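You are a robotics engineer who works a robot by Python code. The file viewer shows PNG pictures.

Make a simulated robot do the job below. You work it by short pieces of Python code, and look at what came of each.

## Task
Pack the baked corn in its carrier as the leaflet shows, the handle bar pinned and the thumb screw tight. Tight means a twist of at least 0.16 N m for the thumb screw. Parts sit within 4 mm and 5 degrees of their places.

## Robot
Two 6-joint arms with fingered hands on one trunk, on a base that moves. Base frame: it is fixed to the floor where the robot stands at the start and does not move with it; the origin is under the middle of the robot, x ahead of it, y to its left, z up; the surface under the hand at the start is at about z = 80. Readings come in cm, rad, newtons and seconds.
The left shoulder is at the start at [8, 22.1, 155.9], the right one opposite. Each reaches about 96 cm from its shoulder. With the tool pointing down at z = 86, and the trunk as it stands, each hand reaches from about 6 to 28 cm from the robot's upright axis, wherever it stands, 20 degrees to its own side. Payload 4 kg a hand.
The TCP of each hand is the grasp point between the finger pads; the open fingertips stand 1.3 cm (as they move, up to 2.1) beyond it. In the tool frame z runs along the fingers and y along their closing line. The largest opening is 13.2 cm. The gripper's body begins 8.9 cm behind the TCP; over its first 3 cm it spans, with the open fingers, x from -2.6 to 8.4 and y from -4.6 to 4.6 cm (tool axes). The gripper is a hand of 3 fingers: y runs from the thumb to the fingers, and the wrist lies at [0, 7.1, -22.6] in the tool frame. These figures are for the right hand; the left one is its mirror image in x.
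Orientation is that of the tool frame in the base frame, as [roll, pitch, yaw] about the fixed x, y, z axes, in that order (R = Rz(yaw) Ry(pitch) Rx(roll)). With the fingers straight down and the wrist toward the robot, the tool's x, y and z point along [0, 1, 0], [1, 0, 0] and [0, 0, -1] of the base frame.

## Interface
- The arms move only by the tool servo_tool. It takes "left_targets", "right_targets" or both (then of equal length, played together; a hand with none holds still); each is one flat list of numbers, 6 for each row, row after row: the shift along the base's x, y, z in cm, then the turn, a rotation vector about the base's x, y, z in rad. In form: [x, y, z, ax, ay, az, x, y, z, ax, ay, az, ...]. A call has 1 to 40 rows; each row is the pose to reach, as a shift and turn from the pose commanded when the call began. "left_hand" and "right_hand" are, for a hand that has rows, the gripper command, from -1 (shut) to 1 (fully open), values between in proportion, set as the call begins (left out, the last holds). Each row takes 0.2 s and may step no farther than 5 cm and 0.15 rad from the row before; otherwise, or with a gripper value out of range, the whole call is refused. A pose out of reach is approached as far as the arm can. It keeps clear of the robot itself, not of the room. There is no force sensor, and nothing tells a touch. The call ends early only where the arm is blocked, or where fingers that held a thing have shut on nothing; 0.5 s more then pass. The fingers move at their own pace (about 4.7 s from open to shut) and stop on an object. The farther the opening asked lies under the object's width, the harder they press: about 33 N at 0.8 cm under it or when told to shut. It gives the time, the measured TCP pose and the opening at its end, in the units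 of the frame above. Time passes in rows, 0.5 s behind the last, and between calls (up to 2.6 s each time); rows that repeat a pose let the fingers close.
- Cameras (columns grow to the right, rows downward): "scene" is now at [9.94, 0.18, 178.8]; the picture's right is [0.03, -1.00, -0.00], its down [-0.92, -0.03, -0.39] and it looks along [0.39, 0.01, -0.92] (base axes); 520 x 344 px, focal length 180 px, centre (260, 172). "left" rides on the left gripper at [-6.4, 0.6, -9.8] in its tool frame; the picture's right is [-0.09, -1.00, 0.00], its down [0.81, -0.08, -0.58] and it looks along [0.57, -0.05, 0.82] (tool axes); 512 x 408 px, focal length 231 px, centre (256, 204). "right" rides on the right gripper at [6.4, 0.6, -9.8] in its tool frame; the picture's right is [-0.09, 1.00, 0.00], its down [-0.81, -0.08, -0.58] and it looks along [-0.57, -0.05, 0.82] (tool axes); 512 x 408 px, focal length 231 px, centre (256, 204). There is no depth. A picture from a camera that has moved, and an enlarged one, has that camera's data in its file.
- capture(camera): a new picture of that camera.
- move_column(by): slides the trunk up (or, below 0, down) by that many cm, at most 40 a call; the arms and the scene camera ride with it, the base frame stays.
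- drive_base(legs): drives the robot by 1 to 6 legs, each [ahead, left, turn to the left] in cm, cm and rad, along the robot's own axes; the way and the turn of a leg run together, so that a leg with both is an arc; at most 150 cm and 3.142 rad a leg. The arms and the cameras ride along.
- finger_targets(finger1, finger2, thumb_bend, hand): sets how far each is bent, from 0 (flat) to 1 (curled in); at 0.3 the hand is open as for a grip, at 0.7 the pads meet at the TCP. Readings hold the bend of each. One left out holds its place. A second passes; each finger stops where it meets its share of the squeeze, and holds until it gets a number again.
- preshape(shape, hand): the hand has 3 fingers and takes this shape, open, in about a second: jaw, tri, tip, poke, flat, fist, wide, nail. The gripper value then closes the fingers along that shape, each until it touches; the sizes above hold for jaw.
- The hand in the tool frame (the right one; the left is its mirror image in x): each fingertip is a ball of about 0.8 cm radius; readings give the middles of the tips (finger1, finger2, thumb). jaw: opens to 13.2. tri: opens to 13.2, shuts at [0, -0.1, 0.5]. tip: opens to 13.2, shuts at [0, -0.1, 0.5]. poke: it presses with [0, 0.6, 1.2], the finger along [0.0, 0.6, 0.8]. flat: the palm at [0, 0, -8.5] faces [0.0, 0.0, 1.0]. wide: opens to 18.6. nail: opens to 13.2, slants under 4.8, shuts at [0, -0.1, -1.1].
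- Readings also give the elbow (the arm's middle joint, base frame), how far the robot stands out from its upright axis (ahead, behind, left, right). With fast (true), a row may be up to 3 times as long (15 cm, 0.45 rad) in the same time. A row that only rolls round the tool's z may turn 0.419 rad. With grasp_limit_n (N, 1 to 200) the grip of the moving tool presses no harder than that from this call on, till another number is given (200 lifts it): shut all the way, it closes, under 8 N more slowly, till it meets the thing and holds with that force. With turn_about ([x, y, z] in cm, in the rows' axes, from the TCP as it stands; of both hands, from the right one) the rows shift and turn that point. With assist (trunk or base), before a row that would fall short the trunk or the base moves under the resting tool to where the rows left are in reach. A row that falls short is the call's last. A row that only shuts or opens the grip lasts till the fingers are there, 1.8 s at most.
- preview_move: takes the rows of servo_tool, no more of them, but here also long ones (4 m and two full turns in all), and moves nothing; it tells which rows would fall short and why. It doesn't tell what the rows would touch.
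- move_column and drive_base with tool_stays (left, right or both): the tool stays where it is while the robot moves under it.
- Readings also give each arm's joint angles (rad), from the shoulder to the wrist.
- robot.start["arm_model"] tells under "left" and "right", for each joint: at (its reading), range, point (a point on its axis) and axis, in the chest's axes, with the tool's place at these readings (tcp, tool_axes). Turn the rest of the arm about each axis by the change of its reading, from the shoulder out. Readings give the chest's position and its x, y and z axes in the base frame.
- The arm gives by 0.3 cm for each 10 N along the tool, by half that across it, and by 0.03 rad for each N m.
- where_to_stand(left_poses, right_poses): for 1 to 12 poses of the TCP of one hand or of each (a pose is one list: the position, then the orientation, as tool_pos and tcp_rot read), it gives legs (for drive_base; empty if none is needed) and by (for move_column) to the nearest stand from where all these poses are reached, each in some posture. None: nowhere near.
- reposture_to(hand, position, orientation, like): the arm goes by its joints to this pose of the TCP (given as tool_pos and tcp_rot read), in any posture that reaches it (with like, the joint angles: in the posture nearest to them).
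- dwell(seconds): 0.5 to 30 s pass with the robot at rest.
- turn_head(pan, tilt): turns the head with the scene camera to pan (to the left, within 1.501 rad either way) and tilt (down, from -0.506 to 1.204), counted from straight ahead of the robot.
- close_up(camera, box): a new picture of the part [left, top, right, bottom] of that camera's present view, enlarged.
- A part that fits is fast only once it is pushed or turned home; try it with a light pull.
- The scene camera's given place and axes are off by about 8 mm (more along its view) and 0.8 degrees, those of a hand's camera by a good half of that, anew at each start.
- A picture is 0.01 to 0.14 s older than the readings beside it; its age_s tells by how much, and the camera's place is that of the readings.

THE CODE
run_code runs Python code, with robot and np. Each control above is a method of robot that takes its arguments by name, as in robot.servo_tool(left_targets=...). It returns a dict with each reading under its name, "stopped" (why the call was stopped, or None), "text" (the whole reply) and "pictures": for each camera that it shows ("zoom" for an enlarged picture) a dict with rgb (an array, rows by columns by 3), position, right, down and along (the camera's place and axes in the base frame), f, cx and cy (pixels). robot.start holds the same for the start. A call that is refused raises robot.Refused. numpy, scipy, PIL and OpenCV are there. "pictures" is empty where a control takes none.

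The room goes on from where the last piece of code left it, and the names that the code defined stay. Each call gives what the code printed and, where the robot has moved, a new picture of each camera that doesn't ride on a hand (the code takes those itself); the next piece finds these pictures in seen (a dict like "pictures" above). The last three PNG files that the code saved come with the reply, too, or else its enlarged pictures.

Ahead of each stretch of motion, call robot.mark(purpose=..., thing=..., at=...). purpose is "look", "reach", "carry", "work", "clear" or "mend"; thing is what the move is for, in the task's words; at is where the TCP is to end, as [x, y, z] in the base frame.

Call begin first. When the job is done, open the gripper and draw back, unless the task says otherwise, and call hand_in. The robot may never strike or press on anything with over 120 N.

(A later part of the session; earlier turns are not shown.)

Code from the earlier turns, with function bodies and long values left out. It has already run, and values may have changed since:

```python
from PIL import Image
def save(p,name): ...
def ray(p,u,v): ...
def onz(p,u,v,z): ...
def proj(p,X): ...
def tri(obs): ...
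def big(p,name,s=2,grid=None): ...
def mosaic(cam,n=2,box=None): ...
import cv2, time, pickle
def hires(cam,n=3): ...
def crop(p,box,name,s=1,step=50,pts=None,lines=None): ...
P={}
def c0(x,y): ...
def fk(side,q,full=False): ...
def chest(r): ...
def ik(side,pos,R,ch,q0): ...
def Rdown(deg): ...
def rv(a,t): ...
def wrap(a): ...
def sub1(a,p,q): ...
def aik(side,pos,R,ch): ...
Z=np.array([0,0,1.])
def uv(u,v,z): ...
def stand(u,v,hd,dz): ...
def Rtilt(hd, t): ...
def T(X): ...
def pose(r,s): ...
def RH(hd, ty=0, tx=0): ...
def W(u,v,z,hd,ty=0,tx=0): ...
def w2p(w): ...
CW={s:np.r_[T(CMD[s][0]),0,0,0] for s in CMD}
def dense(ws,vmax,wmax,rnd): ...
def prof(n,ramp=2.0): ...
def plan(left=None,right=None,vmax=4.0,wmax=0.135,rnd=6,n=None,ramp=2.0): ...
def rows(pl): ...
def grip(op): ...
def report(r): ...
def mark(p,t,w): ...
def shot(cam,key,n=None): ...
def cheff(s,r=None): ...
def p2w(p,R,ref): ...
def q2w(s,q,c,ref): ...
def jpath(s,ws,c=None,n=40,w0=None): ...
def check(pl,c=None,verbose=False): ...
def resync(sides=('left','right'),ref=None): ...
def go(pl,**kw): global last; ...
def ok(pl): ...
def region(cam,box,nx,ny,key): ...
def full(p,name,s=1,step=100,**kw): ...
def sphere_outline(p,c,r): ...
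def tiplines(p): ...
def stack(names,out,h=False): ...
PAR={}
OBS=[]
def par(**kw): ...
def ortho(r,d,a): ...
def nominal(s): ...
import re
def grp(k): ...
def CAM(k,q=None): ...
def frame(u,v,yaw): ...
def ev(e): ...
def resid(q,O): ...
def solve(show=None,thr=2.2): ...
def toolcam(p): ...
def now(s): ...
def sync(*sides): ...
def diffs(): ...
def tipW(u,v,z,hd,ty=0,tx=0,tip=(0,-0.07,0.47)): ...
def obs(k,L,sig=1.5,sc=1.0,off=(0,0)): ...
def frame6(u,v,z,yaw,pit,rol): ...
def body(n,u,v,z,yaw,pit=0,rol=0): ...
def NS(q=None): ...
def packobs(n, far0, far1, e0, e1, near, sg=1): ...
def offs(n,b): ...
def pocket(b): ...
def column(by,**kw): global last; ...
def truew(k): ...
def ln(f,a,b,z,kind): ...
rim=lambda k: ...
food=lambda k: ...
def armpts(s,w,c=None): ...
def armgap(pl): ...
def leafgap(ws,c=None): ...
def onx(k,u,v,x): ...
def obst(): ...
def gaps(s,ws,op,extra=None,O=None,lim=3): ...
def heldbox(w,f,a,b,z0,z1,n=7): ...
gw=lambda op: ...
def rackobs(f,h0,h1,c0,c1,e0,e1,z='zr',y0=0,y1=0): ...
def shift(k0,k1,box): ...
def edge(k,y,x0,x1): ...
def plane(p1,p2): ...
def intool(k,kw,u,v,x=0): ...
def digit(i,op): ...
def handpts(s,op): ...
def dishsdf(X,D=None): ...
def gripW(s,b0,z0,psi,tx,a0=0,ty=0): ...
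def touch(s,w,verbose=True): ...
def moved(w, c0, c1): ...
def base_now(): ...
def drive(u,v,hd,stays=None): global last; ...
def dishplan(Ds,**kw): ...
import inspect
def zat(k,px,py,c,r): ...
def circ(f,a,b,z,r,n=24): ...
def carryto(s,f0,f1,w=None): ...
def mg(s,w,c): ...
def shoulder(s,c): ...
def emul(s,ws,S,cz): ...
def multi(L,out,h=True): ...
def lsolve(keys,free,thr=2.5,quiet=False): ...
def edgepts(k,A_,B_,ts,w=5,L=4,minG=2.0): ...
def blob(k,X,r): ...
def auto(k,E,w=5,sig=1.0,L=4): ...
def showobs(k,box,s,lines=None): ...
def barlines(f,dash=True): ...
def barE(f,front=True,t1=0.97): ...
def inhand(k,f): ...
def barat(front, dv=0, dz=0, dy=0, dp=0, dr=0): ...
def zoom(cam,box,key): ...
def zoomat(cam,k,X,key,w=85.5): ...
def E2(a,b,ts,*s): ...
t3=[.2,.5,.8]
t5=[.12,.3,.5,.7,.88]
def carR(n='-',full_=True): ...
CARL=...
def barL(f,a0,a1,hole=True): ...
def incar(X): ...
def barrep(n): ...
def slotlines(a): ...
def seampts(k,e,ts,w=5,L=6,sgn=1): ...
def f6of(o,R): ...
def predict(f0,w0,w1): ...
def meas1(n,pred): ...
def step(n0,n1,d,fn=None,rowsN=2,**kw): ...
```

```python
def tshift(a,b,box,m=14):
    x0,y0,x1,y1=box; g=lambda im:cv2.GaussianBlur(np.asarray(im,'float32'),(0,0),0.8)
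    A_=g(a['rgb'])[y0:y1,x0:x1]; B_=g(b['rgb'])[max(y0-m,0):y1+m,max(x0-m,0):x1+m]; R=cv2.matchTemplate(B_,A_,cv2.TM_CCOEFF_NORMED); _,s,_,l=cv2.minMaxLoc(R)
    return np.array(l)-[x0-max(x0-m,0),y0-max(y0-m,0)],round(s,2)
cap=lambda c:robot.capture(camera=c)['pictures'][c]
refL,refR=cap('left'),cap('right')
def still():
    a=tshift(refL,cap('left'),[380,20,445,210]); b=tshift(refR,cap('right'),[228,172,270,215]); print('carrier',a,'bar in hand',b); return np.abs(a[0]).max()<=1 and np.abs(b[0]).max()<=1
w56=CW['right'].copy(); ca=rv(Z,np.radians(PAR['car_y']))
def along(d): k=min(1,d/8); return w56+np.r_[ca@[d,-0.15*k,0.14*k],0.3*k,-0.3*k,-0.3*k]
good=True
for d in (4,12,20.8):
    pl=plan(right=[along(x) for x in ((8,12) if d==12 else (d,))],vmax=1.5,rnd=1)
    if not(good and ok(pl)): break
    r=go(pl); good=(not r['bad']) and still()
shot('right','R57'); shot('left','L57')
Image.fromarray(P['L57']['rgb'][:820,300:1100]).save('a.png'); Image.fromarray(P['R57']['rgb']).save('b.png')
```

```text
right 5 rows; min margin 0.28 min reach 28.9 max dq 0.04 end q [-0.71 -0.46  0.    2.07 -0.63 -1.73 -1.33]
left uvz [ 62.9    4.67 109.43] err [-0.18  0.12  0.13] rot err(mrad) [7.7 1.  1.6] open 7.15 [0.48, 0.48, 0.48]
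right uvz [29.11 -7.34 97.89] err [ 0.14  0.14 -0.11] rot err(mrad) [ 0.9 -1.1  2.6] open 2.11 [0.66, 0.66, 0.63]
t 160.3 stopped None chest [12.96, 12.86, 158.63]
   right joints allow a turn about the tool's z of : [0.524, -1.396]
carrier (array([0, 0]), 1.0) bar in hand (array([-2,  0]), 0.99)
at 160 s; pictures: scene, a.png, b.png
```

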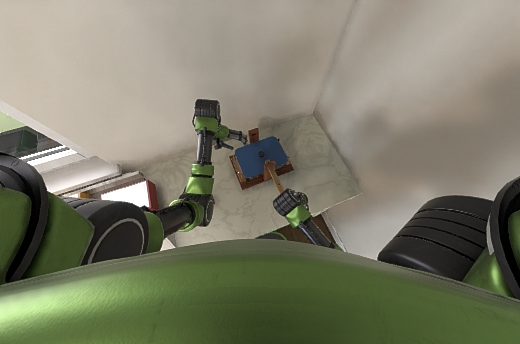

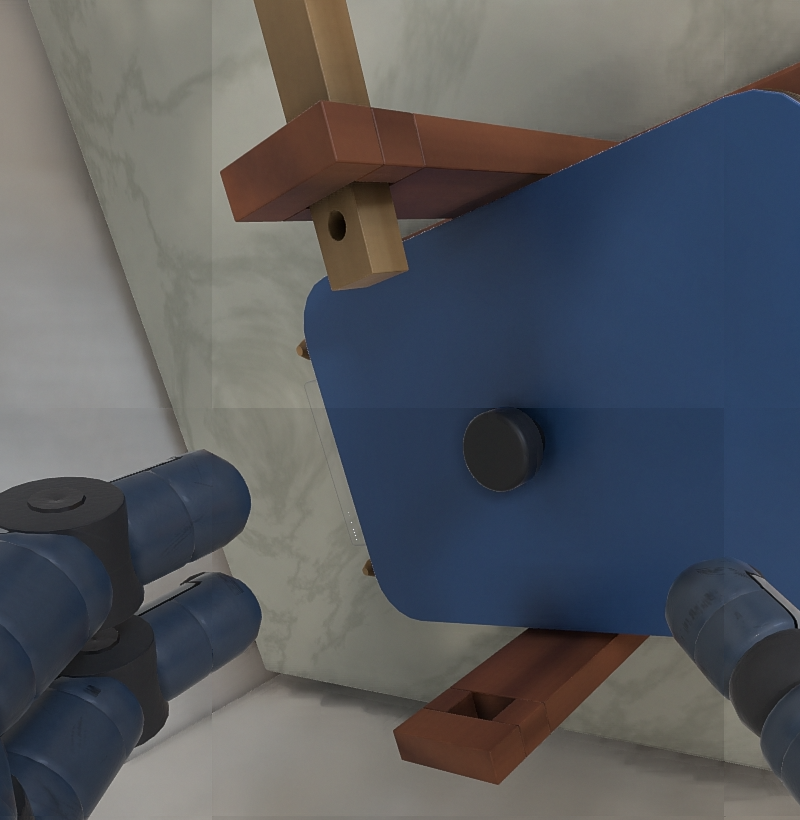

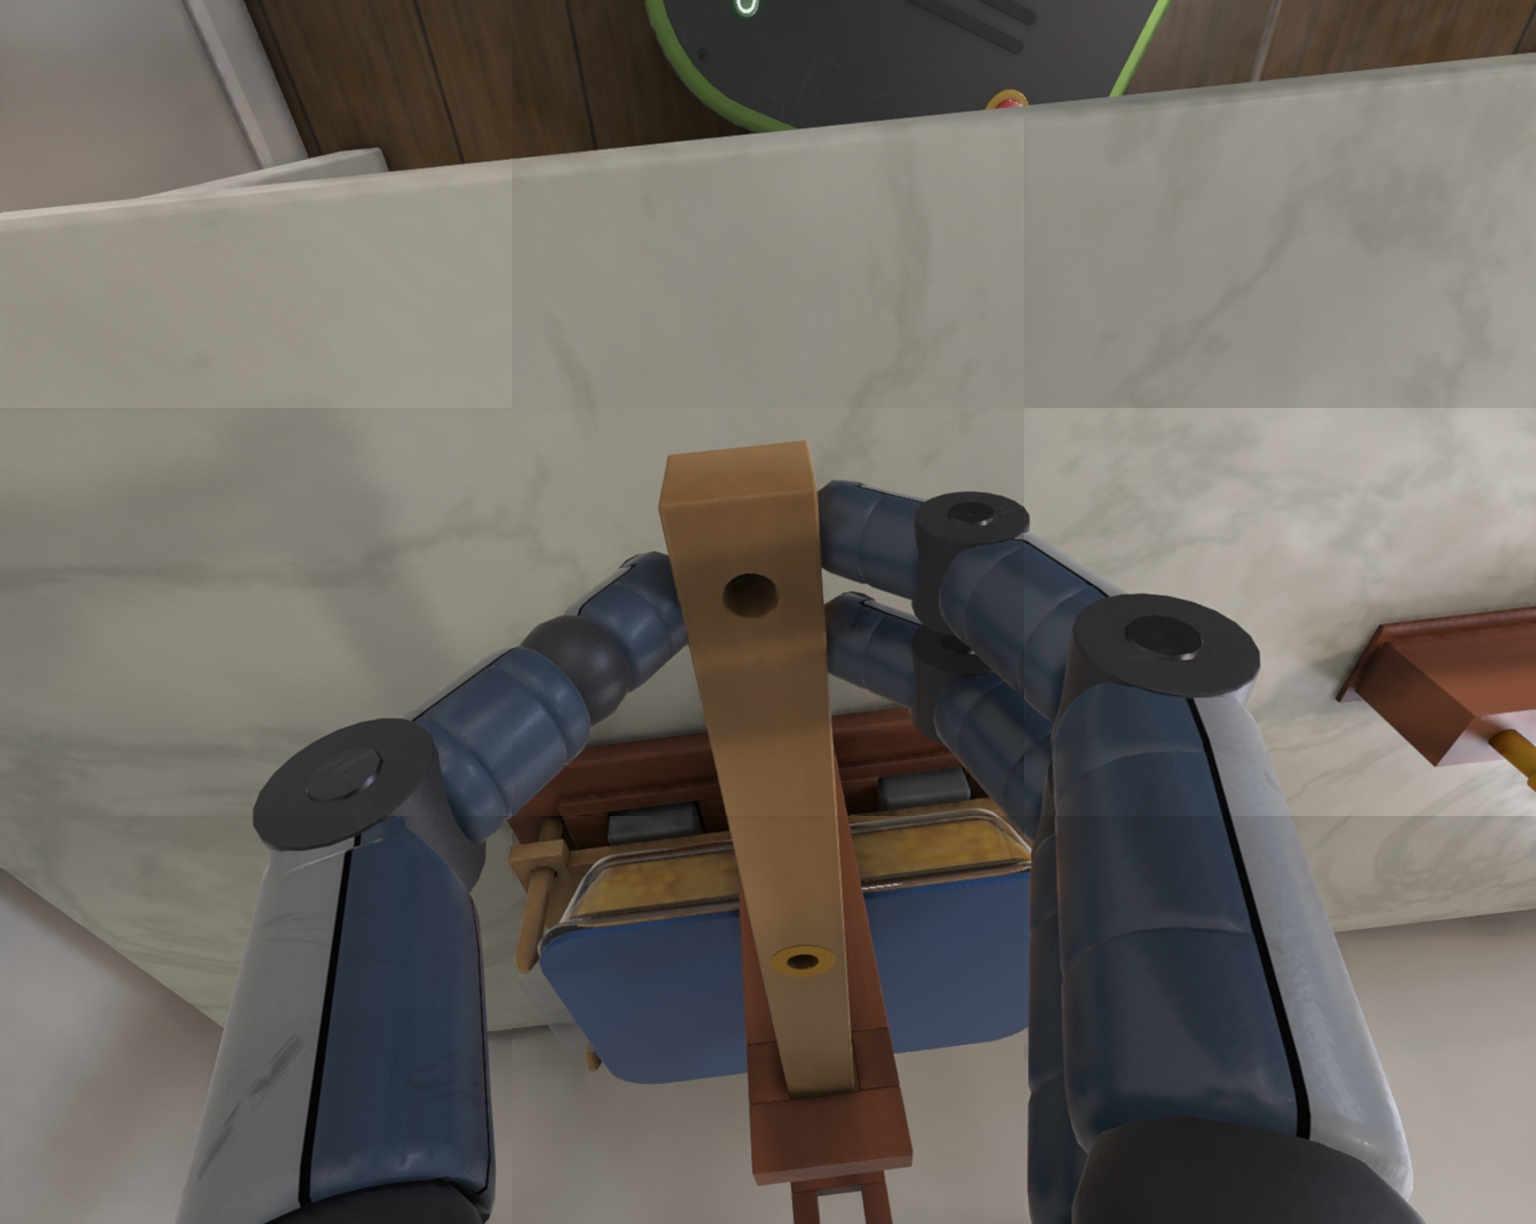

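```python
def meas2(n,pred,take=True):
    f='b%d'%n; R_,L_='R%d'%n,'L%d'%n; body(f,*[float(x) for x in pred]); bl=PAR['bl']
    if take: shot('right',R_); shot('left',L_)
    obs(R_,[]); obs(L_,[]); fr=incar(NS()[f](bl,0,0))[0]; X=ev('car(%f,0,97.8)'%min(fr,10))
    zoomat('right',R_,X,R_+'z'); zoomat('left',L_,X,L_+'z'); K=[R_,L_,R_+'z',L_+'z']
    cR=incar(CAM(R_)['position']); hid=cR[0]+(-10.3-cR[0])*(cR[2]-0.9)/(cR[2]-3.02)
    for w in (12,5,3):
        fr=incar(NS()[f](bl,0,0))[0]; loc=lambda a:round(a-fr+bl,1); OBS[:]=[o for o in OBS if o[0] not in K]
        seen_=lambda a: (a+fr-bl<-12.5) or (hid+0.8<a+fr-bl<9.5)
        E=[('%s(%s,0,bt/2)'%(f,s),0.46) for s,a in (('-bh',-12.66),('0',0),('bh',12.66)) if seen_(a)]
        E+=[E2('%s(-9,%sbw,bt/2)'%(f,m),'%s(%s,%sbw,bt/2)'%(f,loc(-12.3),m),np.linspace(0,1,6)) for m in ('','-') if loc(-12.3)>-8.5]
        E+=[E2('%s(-bl,%sbw,-bt/2)'%(f,m),'%s(-bl,%sbw,bt/2)'%(f,m),t3) for m in ('','-')]+[E2('%s(-bl+.03,bw,-bt/2)'%f,'%s(-bl+.03,-bw,-bt/2)'%f,t5)]
        Ef=[E2('%s(%s,%sbw,bt/2)'%(f,loc(hid+1),m),'%s(%s,%sbw,bt/2)'%(f,loc(min(fr,10)-.2),m),np.linspace(0,1,8)) for m in ('','-')]+([E2('%s(bl,bw,bt/2)'%f,'%s(bl,-bw,bt/2)'%f,t5)] if fr<10.2 else []) if fr>hid+2 else []
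        auto(R_,E+Ef+carR()[:2]+[E2('car(Ai,%swb,96.5)'%m,'car(Ai,%swb,zu)'%m,t5) for m in ('','-')],w)
        for z in ('s0','s1'): seampts(R_,'(car(-A,wb,%s),car(-A,-wb,%s))'%(z,z),[.06,.12,.88,.94],max(w,5),3)
        EL=barL(f,loc(-9.3),loc(min(fr,9)-.3),fr<10.6)
        auto(L_,CARL+EL+barL(f,loc(-15),loc(-13),False),w)
        if w<12:
            auto(L_+'z',barL(f,loc(max(fr-4,-9.3)),loc(min(fr,9.5)-.3),fr<10.6)+CARL,w)
            if fr>5:
                auto(R_+'z',Ef+[E2('car(Ai,%swb,95)'%m,'car(Ai,%swb,zu)'%m,t5) for m in ('','-')],w)
                for z in ('s0','s1'): seampts(R_+'z','(car(Ai,wb,%s),car(Ai,-wb,%s))'%(z,z),[.06,.13,.2,.8,.87,.94],2*w)
        lsolve(K,'^'+f,quiet=True,thr=2.5 if w==3 else 99)
    barrep(f); print('in hand',np.round(inhand(R_,NS()[f])[0],3),'true',truew(R_),'cmd',CW['right'])
    Ls=barlines(NS()[f])+slotlines(PAR['Ai'])
    multi([(P[R_+'z'],[0,0,512,408],1.5),(P[L_+'z'],[0,0,512,408],1.5)],'/tmp/a.bmp'); multi([showobs(R_+'z',[0,0,512,408],1.5,Ls),showobs(L_+'z',[0,0,512,408],1.5,Ls)],'/tmp/b.bmp'); stack(['/tmp/a.bmp','/tmp/b.bmp'],'a.png')
meas2(57,predict(NS()['b56'],w56,CW['right']),False)
```

```text
rms 1.26
rms 0.30
rms 0.30
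front [-7.49 -0.04  0.04] mid [-21.97  -0.01  -0.09] rear [-36.45   0.01  -0.22] roll 2.59
in hand [-12.07  -0.07   1.07] true [29.04 -7.49 97.79 74.88  3.21  3.73] cmd [28.98 -7.48 98.   74.75  3.15  3.76]
at 160 s; pictures: a.png
```

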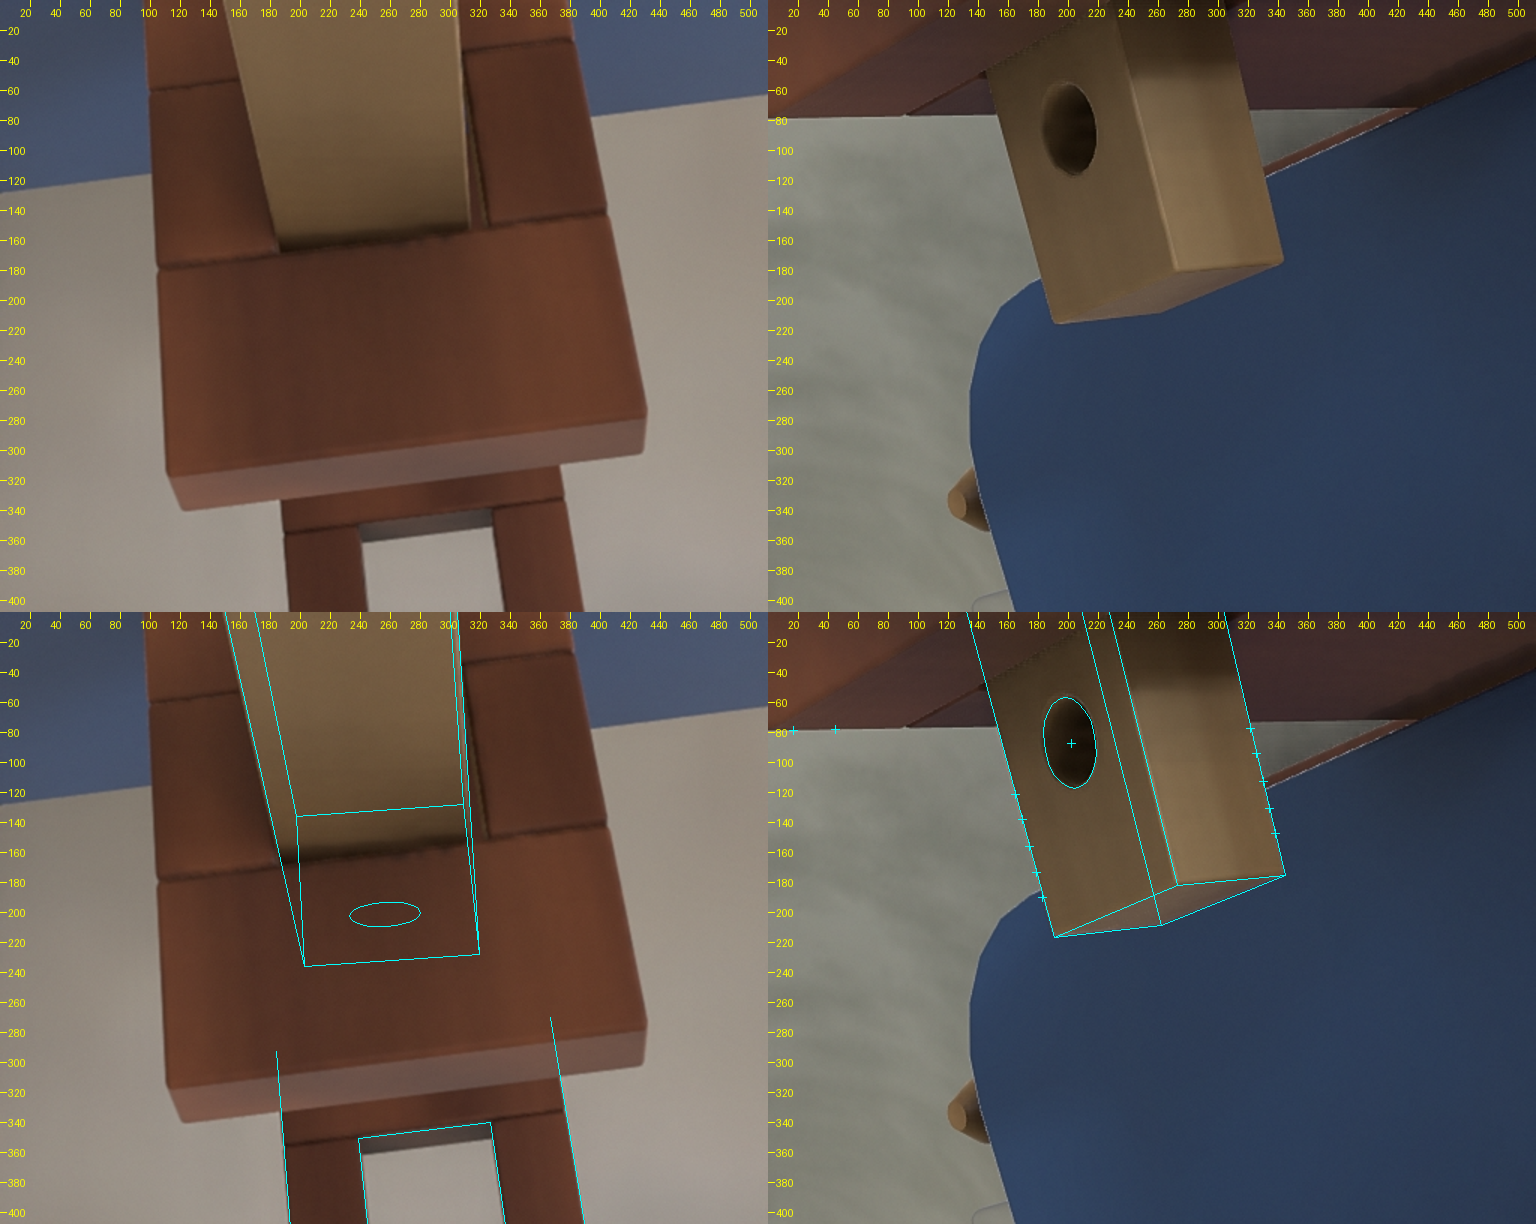

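```python
f0=NS()['b57']; w0=CW['right'].copy()
pl=plan(right=[carryto('right',f0,barat(a)) for a in (-4,1.5)],vmax=1.5,wmax=0.02,rnd=1); print(pl['right'][-1]-w0)
if ok(pl):
    r=go(pl); a=tshift(refL,cap('left'),[380,20,445,210]); print('carrier',a)
    meas2(58,predict(f0,w0,CW['right']))
```

```text
[ 8.99  0.09  0.19  0.22 -0.49 -2.6 ]
right 8 rows; min margin 0.25 min reach 23.8 max dq 0.04 end q [-0.65 -0.21  0.    1.89 -0.68 -1.75 -1.43]
left uvz [ 62.89   4.69 109.44] err [-0.19  0.14  0.14] rot err(mrad) [7.7 1.  1.6] open 7.15 [0.48, 0.48, 0.48]
right uvz [38.04 -7.36 98.06] err [ 0.07  0.03 -0.14] rot err(mrad) [-1.7 -0.6  3.7] open 2.1 [0.66, 0.66, 0.63]
t 162.4 stopped None chest [13.04, 12.76, 158.56]
   right joints allow a turn about the tool's z of : [0.349, -1.396]
carrier (array([0, 0]), 0.98)
rms 2.21
rms 0.29
rms 0.33
front [ 1.63 -0.01 -0.02] mid [-12.86  -0.     0.04] rear [-27.34   0.     0.1 ] roll -0.61
in hand [-12.05  -0.09   1.09] true [38.17 -7.4  98.05 75.15  2.7   0.91] cmd [37.97 -7.39 98.2  74.97  2.66  1.16]
at 162 s; pictures: scene, a.png
```

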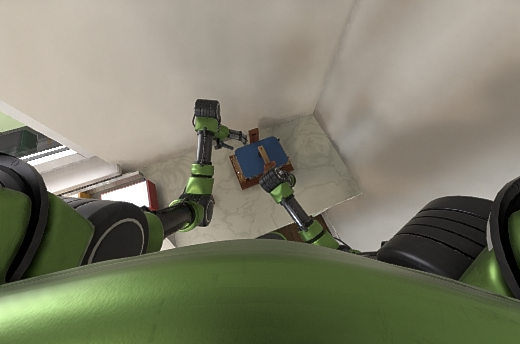

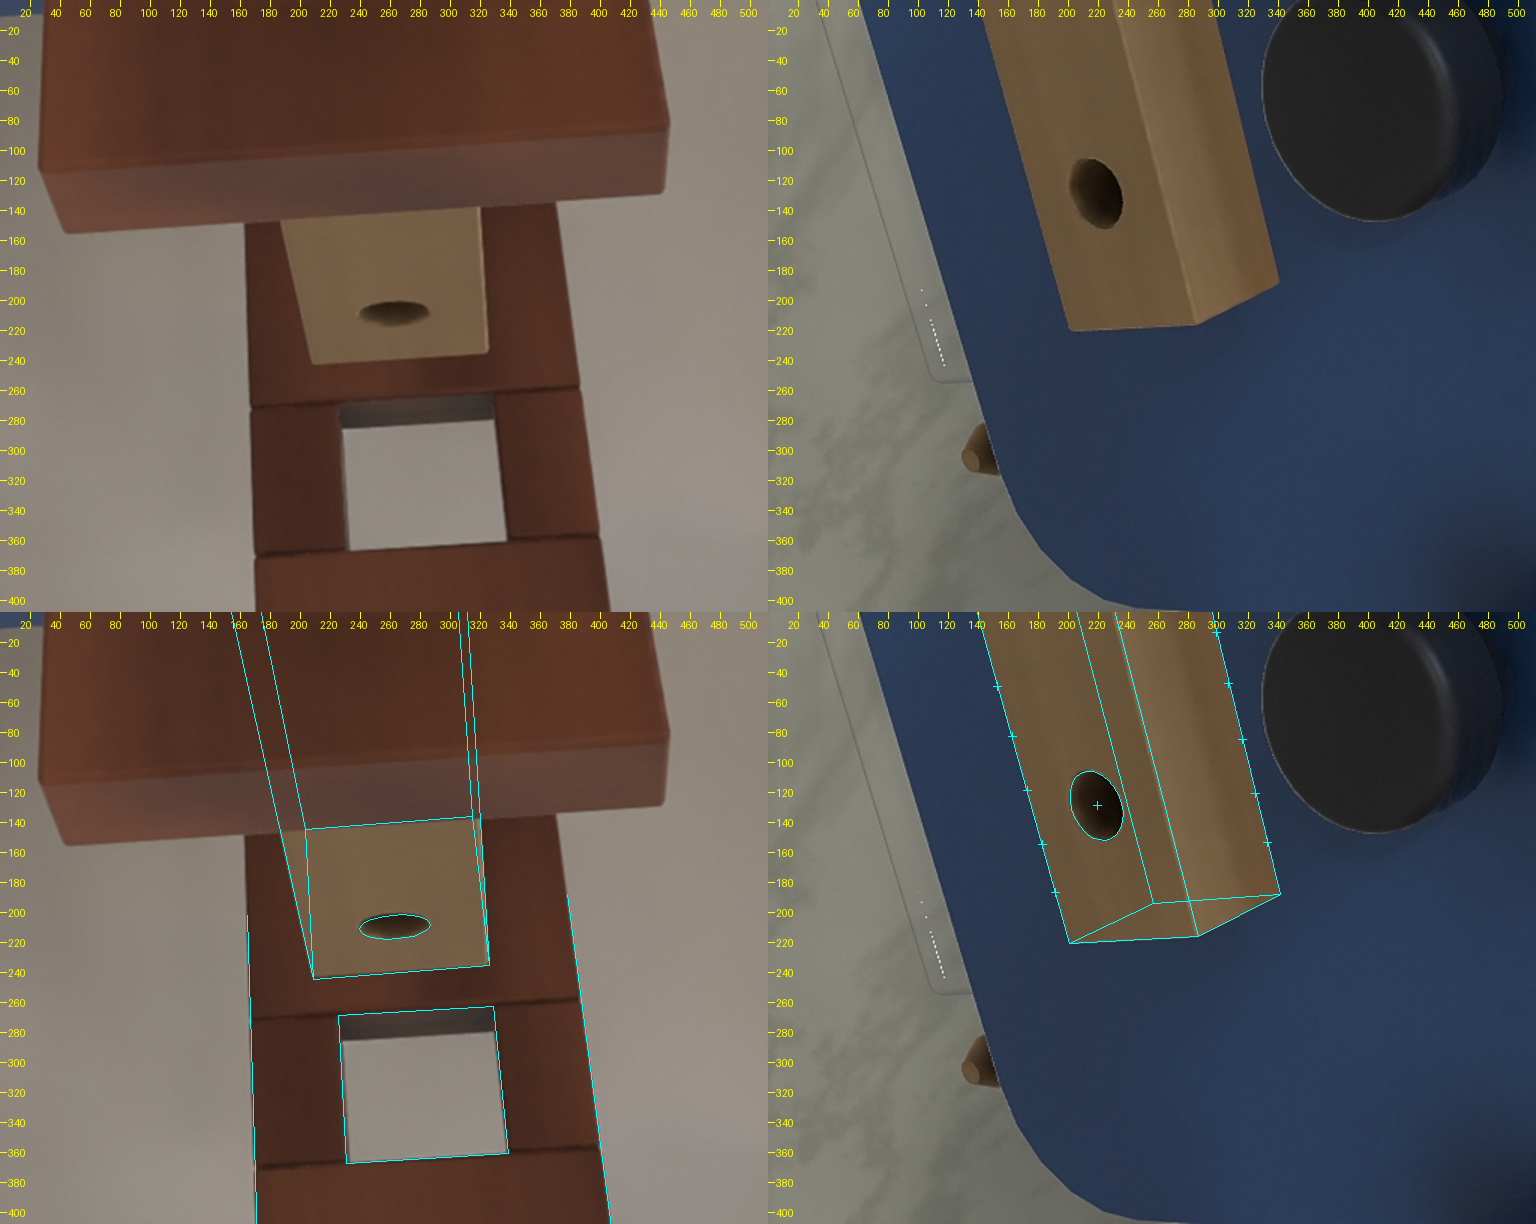

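```python
f0=NS()['b58']; w0=CW['right'].copy()
pl=plan(right=[carryto('right',f0,barat(9.92,dr=-0.2,dp=0.08))],vmax=1.5,wmax=0.02,rnd=1); print(pl['right'][-1]-w0)
if ok(pl):
    r=go(pl); a=tshift(refL,cap('left'),[380,20,445,210]); print('carrier',a)
    meas2(59,predict(f0,w0,CW['right']))
```

```text
[ 8.29  0.05 -0.05  0.01  0.16  0.41]
right 8 rows; min margin 0.25 min reach 18.3 max dq 0.04 end q [-0.6   0.01  0.    1.67 -0.68 -1.72 -1.46]
left uvz [ 62.92   4.68 109.42] err [-0.16  0.13  0.12] rot err(mrad) [7.7 1.  1.6] open 7.15 [0.48, 0.48, 0.48]
right uvz [46.4  -7.09 98.02] err [ 0.14  0.24 -0.12] rot err(mrad) [-4.9 -4.7 10.4] open 2.11 [0.66, 0.66, 0.63]
t 164.3 stopped None chest [13.15, 12.79, 158.66]
   right joints allow a turn about the tool's z of : [0.524, -1.396]
carrier (array([0, 0]), 0.98)
rms 1.90
rms 0.73
rms 0.72
  big R59 b59(0,0,bt/2) [0.56 2.83]
  big R59 b59(bh,0,bt/2) [-0.03  8.44]
  big R59z (car(Ai,wb,s0),car(Ai,-wb,s0)) [2.84 0.  ]
  big R59z (car(Ai,wb,s0),car(Ai,-wb,s0)) [-3.42  0.  ]
  big R59z (car(Ai,wb,s1),car(Ai,-wb,s1)) [4.31 0.  ]
front [ 9.89  0.2  -0.02] mid [-4.59  0.14 -0.02] rear [-19.08   0.08  -0.02] roll 0.63
in hand [-12.05  -0.12   1.  ] true [46.45 -7.26 97.95 75.62  2.42  1.21] cmd [46.26 -7.33 98.14 74.97  2.82  1.58]
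at 164 s; pictures: scene, a.png
```

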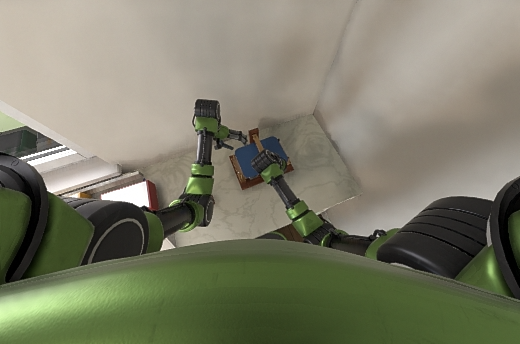

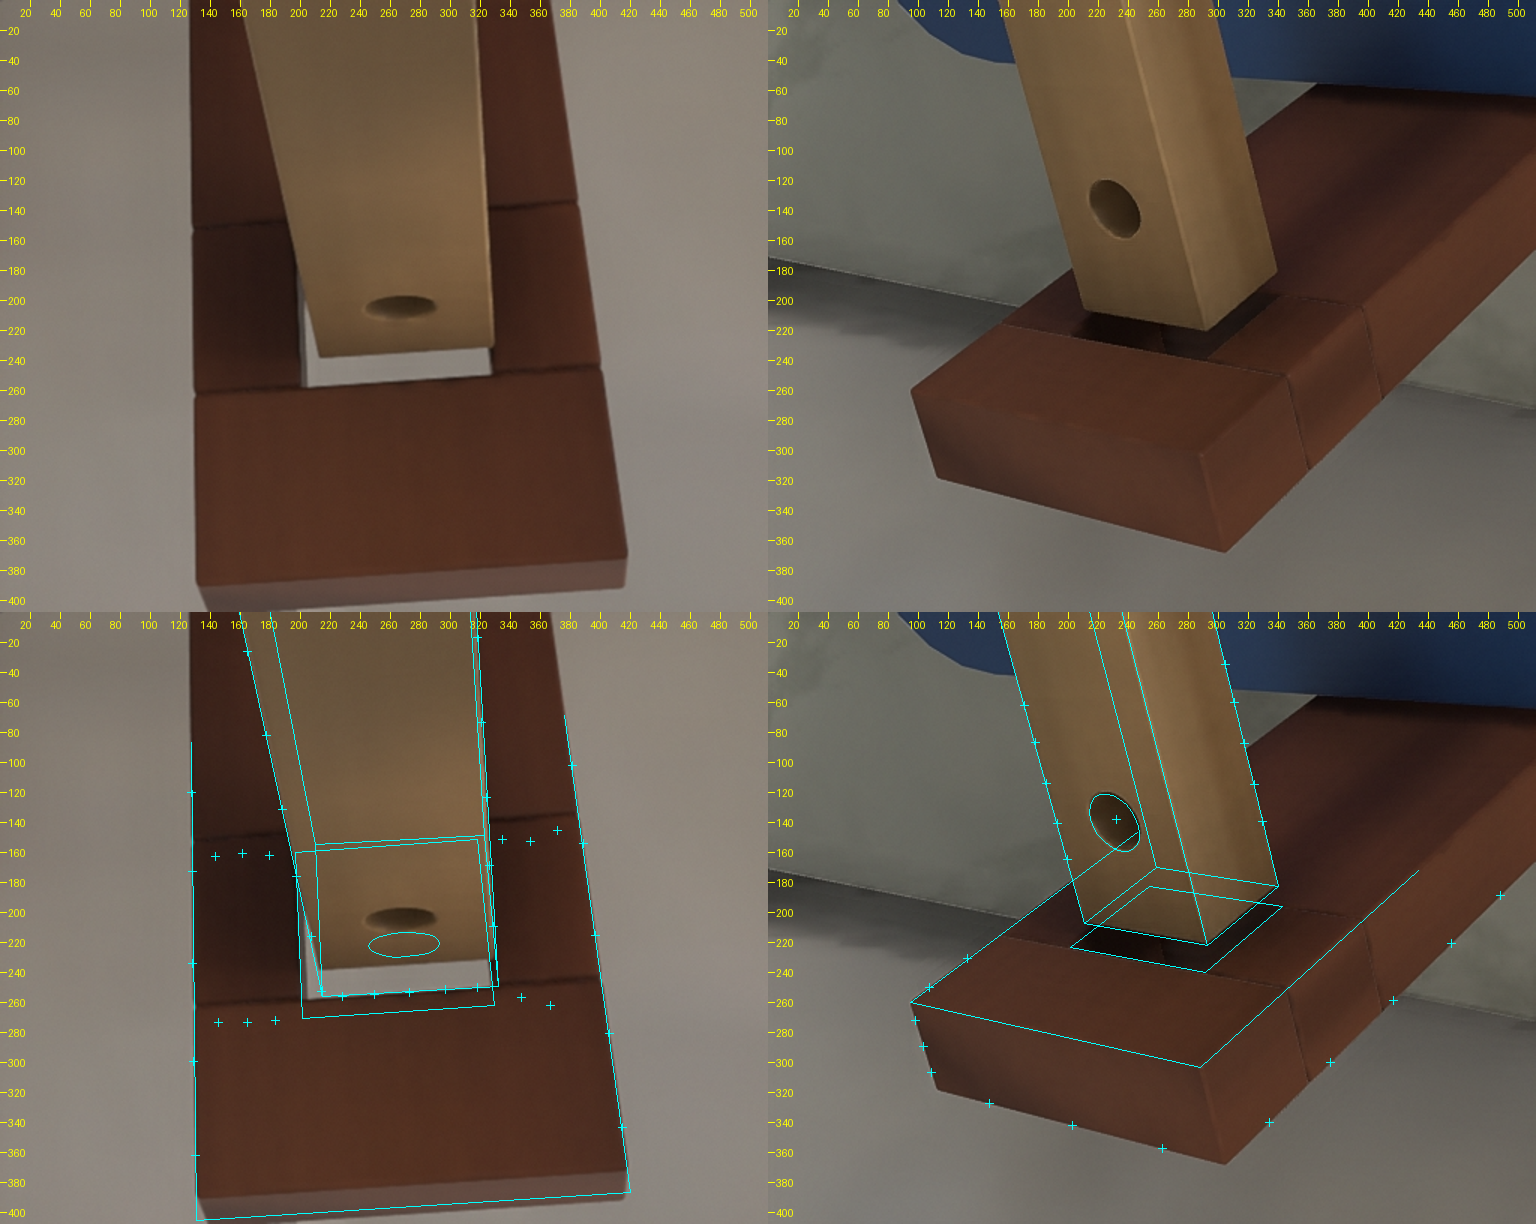

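```python
src=inspect.getsource(meas2).replace("if fr<10.2 else []","if fr<10.2 and w<12 else []").replace("auto(R_,E+Ef+carR()[:2]+","auto(R_,E+Ef+carR()[:2]+[E2('car(A,wb,zu-.03)','car(A,-wb,zu-.03)',t3,1.5)]+")
exec(src); MEAS2SRC=src
for i in range(3): PAR['R59_t%d'%i]=0; PAR['R59_r%d'%i]=0
meas2(59,predict(f0,w0,CW['right']),False)
```

```text
rms 1.99
rms 0.49
rms 0.34
front [ 9.86  0.16 -0.09] mid [-4.62  0.13 -0.03] rear [-19.11   0.09   0.02] roll 0.12
in hand [-12.01  -0.14   1.08] true [46.45 -7.26 97.9  75.61  3.    1.2 ] cmd [46.26 -7.33 98.14 74.97  2.82  1.58]
at 164 s; pictures: a.png
```

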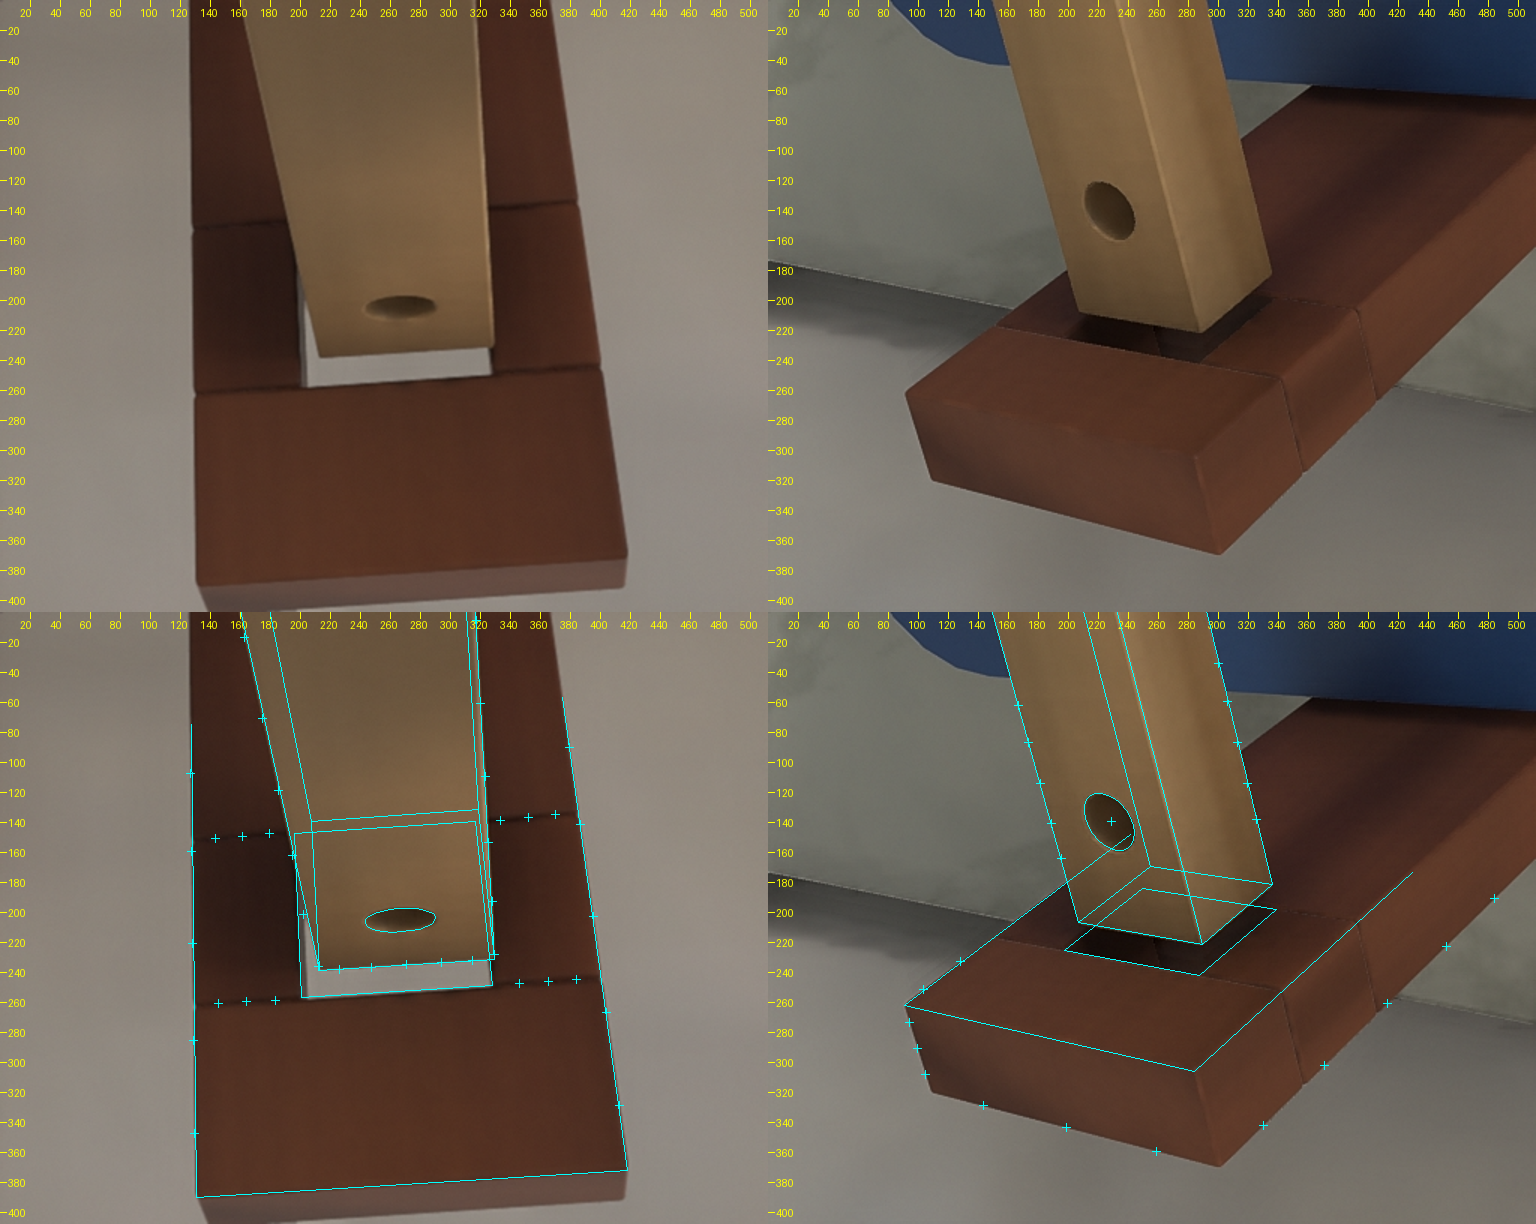

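```python
r=step(59,60,[[0.12,-0.08,0.0,-0.1,0.1,0],[0.27,-0.13,0.01,-0.15,0.17,0]],meas2)
```

```text
right 2 rows; min margin 0.29 min reach 18.2 max dq 0.00 end q [-0.59  0.01  0.    1.67 -0.68 -1.72 -1.47]
left uvz [ 62.92   4.7  109.42] err [-0.16  0.15  0.12] rot err(mrad) [7.7 1.  1.6] open 7.15 [0.48, 0.48, 0.48]
right uvz [46.68 -7.4  97.91] err [ 0.15  0.06 -0.24] rot err(mrad) [-5.9 -1.8 13. ] open 2.1 [0.66, 0.66, 0.63]
t 165.2 stopped None chest [13.14, 12.81, 158.66]
   right joints allow a turn about the tool's z of : [0.524, -1.396]
rms 1.61
rms 0.80
rms 0.41
  big R60 (b60(-9,bw,bt/2),b60(-7.9,bw,bt/2)) [-2.87  0.  ]
  big R60 (car(-A,wb,s1),car(-A,-wb,s1)) [-2.68  0.  ]
front [10.06  0.14  0.01] mid [-4.43  0.04 -0.02] rear [-18.91  -0.06  -0.05] roll 0.13
in hand [-12.01  -0.09   1.03] true [46.64 -7.4  97.86 75.64  3.05  1.21] cmd [46.53 -7.46 98.15 74.82  2.99  1.58]
at 165 s; pictures: scene, a.png
```

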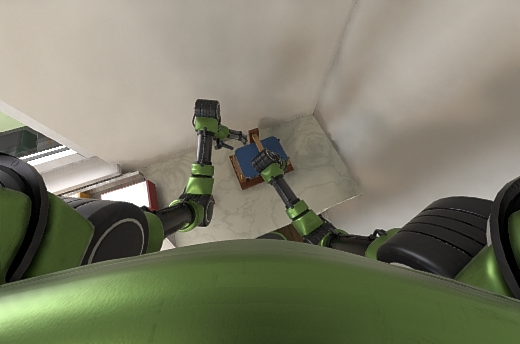

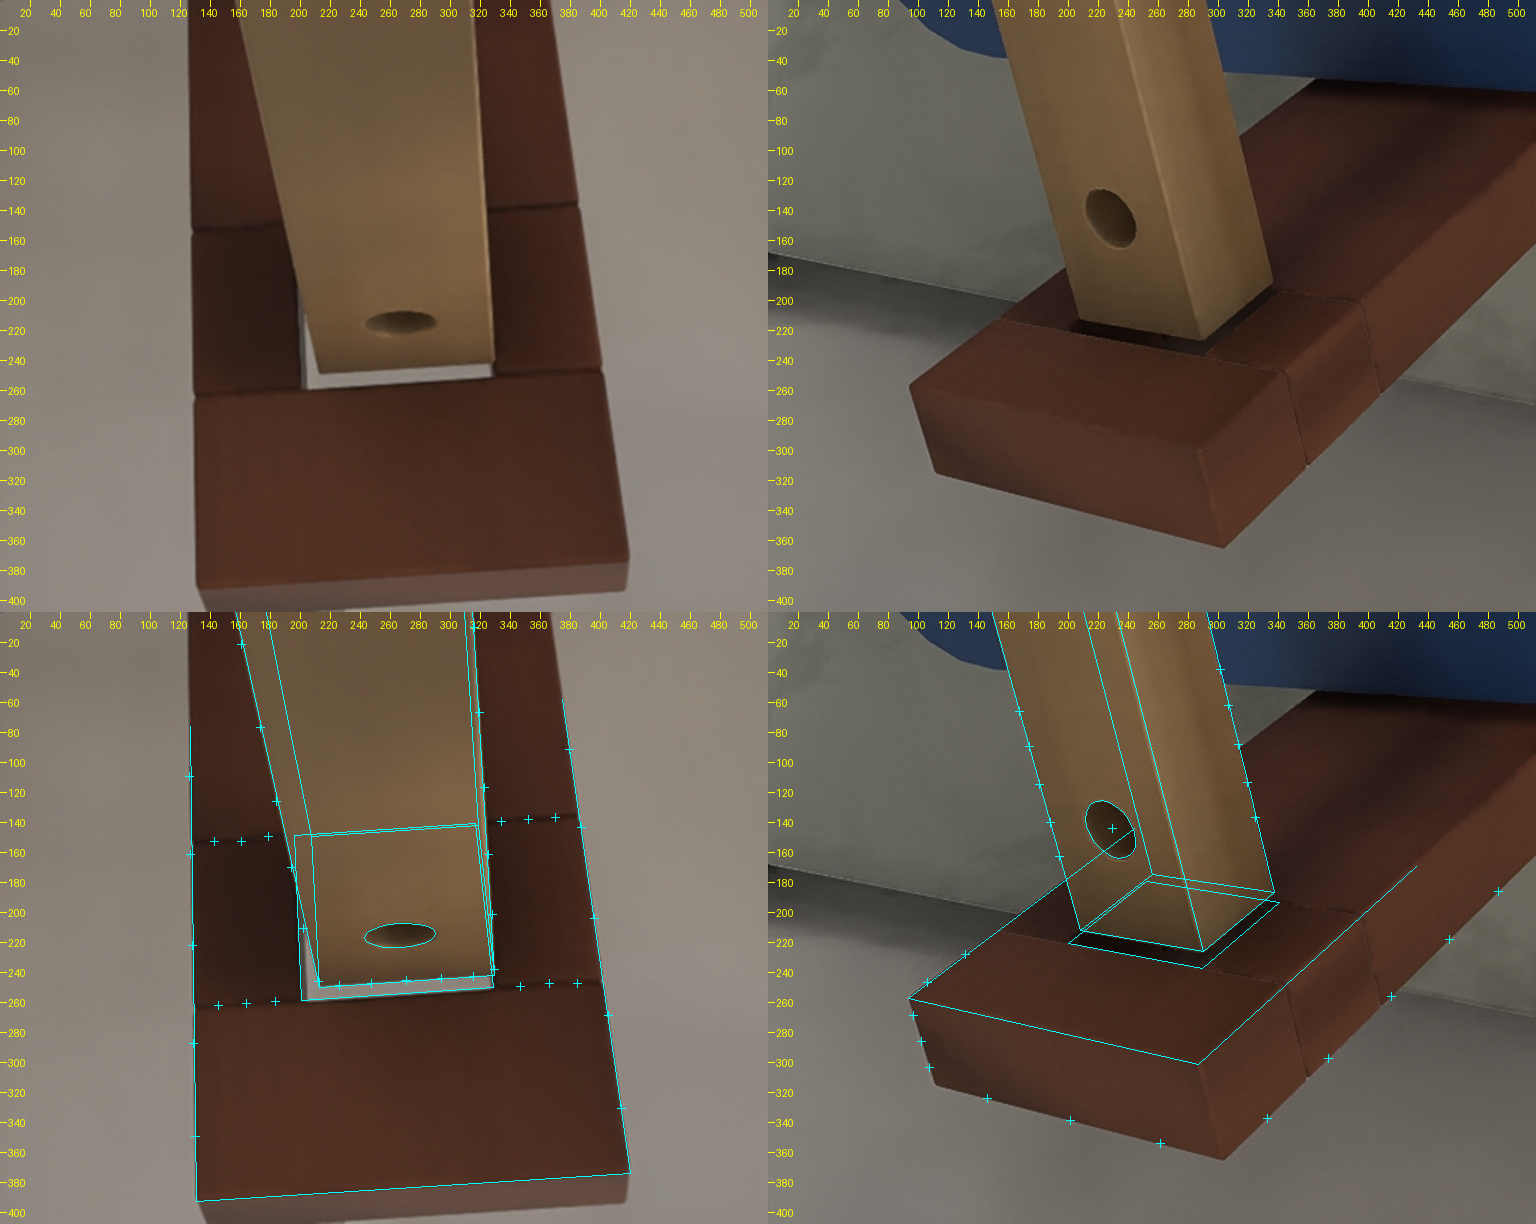

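```python
r=step(60,61,[[0.05,0.0,0.0,-0.17,0,0],[0.1,0.0,0.0,-0.3,0,0]],meas2)
```

```text
right 2 rows; min margin 0.28 min reach 18.2 max dq 0.00 end q [-0.6   0.01  0.    1.67 -0.68 -1.72 -1.46]
left uvz [ 62.93   4.71 109.42] err [-0.15  0.16  0.12] rot err(mrad) [7.3 0.1 3.6] open 7.15 [0.48, 0.48, 0.48]
right uvz [46.68 -7.38 98.  ] err [ 0.05  0.08 -0.15] rot err(mrad) [-4.9  2.3 10.3] open 2.1 [0.66, 0.66, 0.63]
t 165.8 stopped None chest [13.15, 12.82, 158.66]
   right joints allow a turn about the tool's z of : [0.524, -1.396]
rms 1.35
rms 0.77
rms 0.43
  big R61 (b61(-0.9,bw,bt/2),b61(14.1,bw,bt/2)) [-2.81  0.  ]
  big R61 (car(-A,wb,s1),car(-A,-wb,s1)) [4.16 0.  ]
front [10.14 -0.05 -0.03] mid [-4.34 -0.03 -0.03] rear [-18.83  -0.02  -0.03] roll 0.18
in hand [-12.02  -0.09   1.01] true [46.72 -7.37 97.88 75.16  2.83  1.15] cmd [46.63 -7.46 98.15 74.52  2.99  1.58]
at 166 s; pictures: scene, a.png
```

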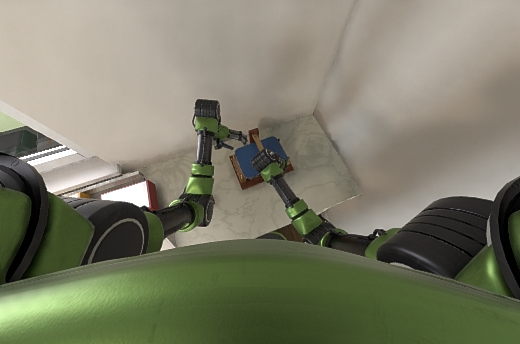

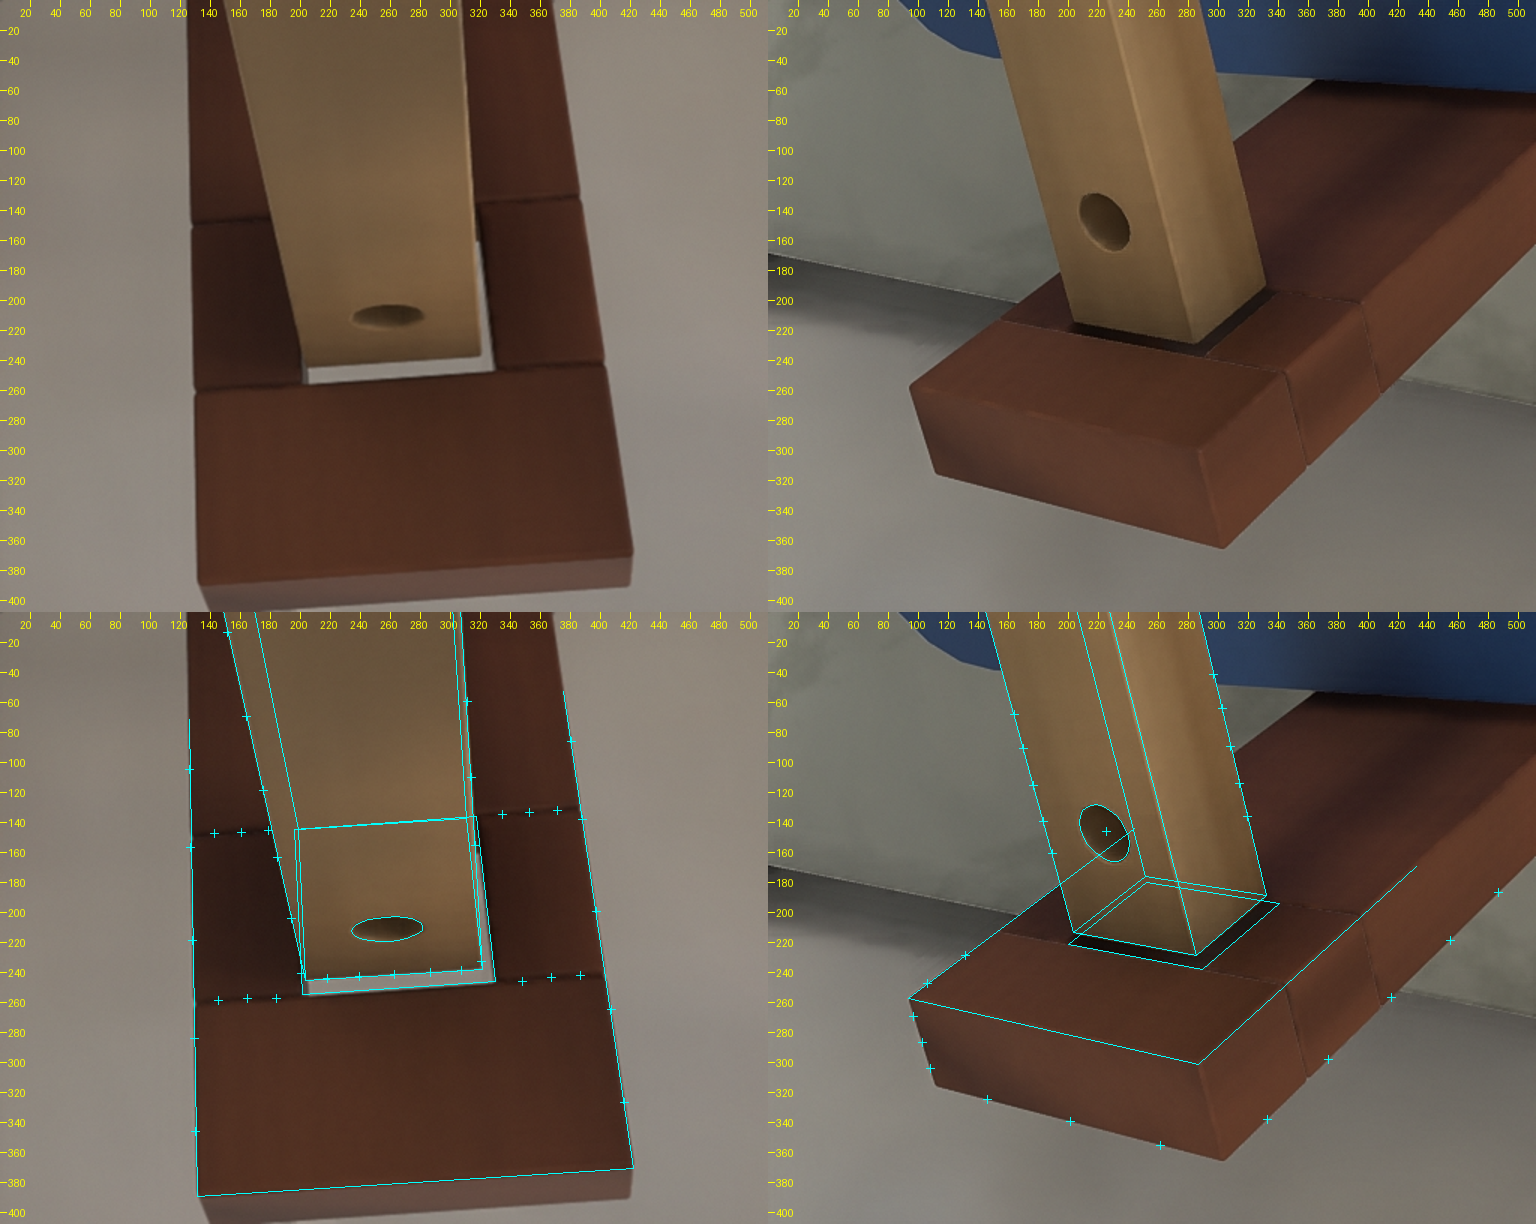

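```python
r=step(61,62,[[0.04,0.045,0.03,0,0,0],[0.25,0.05,0.03,0,0,0],[0.5,0.05,0.03,0,0,0]],meas2)
print('carrier',tshift(refL,cap('left'),[380,20,445,210]))
```

```text
right 3 rows; min margin 0.28 min reach 17.7 max dq 0.01 end q [-0.6   0.03  0.    1.65 -0.68 -1.72 -1.46]
left uvz [ 62.58   4.72 109.47] err [-0.5   0.17  0.17] rot err(mrad) [7.3 0.1 3.6] open 7.15 [0.48, 0.48, 0.48]
right uvz [46.85 -7.52 98.  ] err [-0.27 -0.11 -0.18] rot err(mrad) [-6.9  7.3  8.2] open 2.1 [0.66, 0.66, 0.63]
t 166.6 stopped None chest [12.97, 12.88, 158.7]
   right joints allow a turn about the tool's z of : [0.524, -1.396]
rms 1.61
rms 0.92
rms 0.36
  big R62 (car(-A,wb,s1),car(-A,-wb,s1)) [-2.59  0.  ]
front [10.22 -0.07 -0.13] mid [-4.27 -0.08 -0.05] rear [-18.75  -0.08   0.04] roll 0.14
in hand [-11.99  -0.05   1.01] true [46.83 -7.44 97.93 75.11  2.51  1.24] cmd [47.13 -7.41 98.18 74.52  2.99  1.58]
carrier (array([0, 1]), 0.99)
at 167 s; pictures: scene, a.png
```

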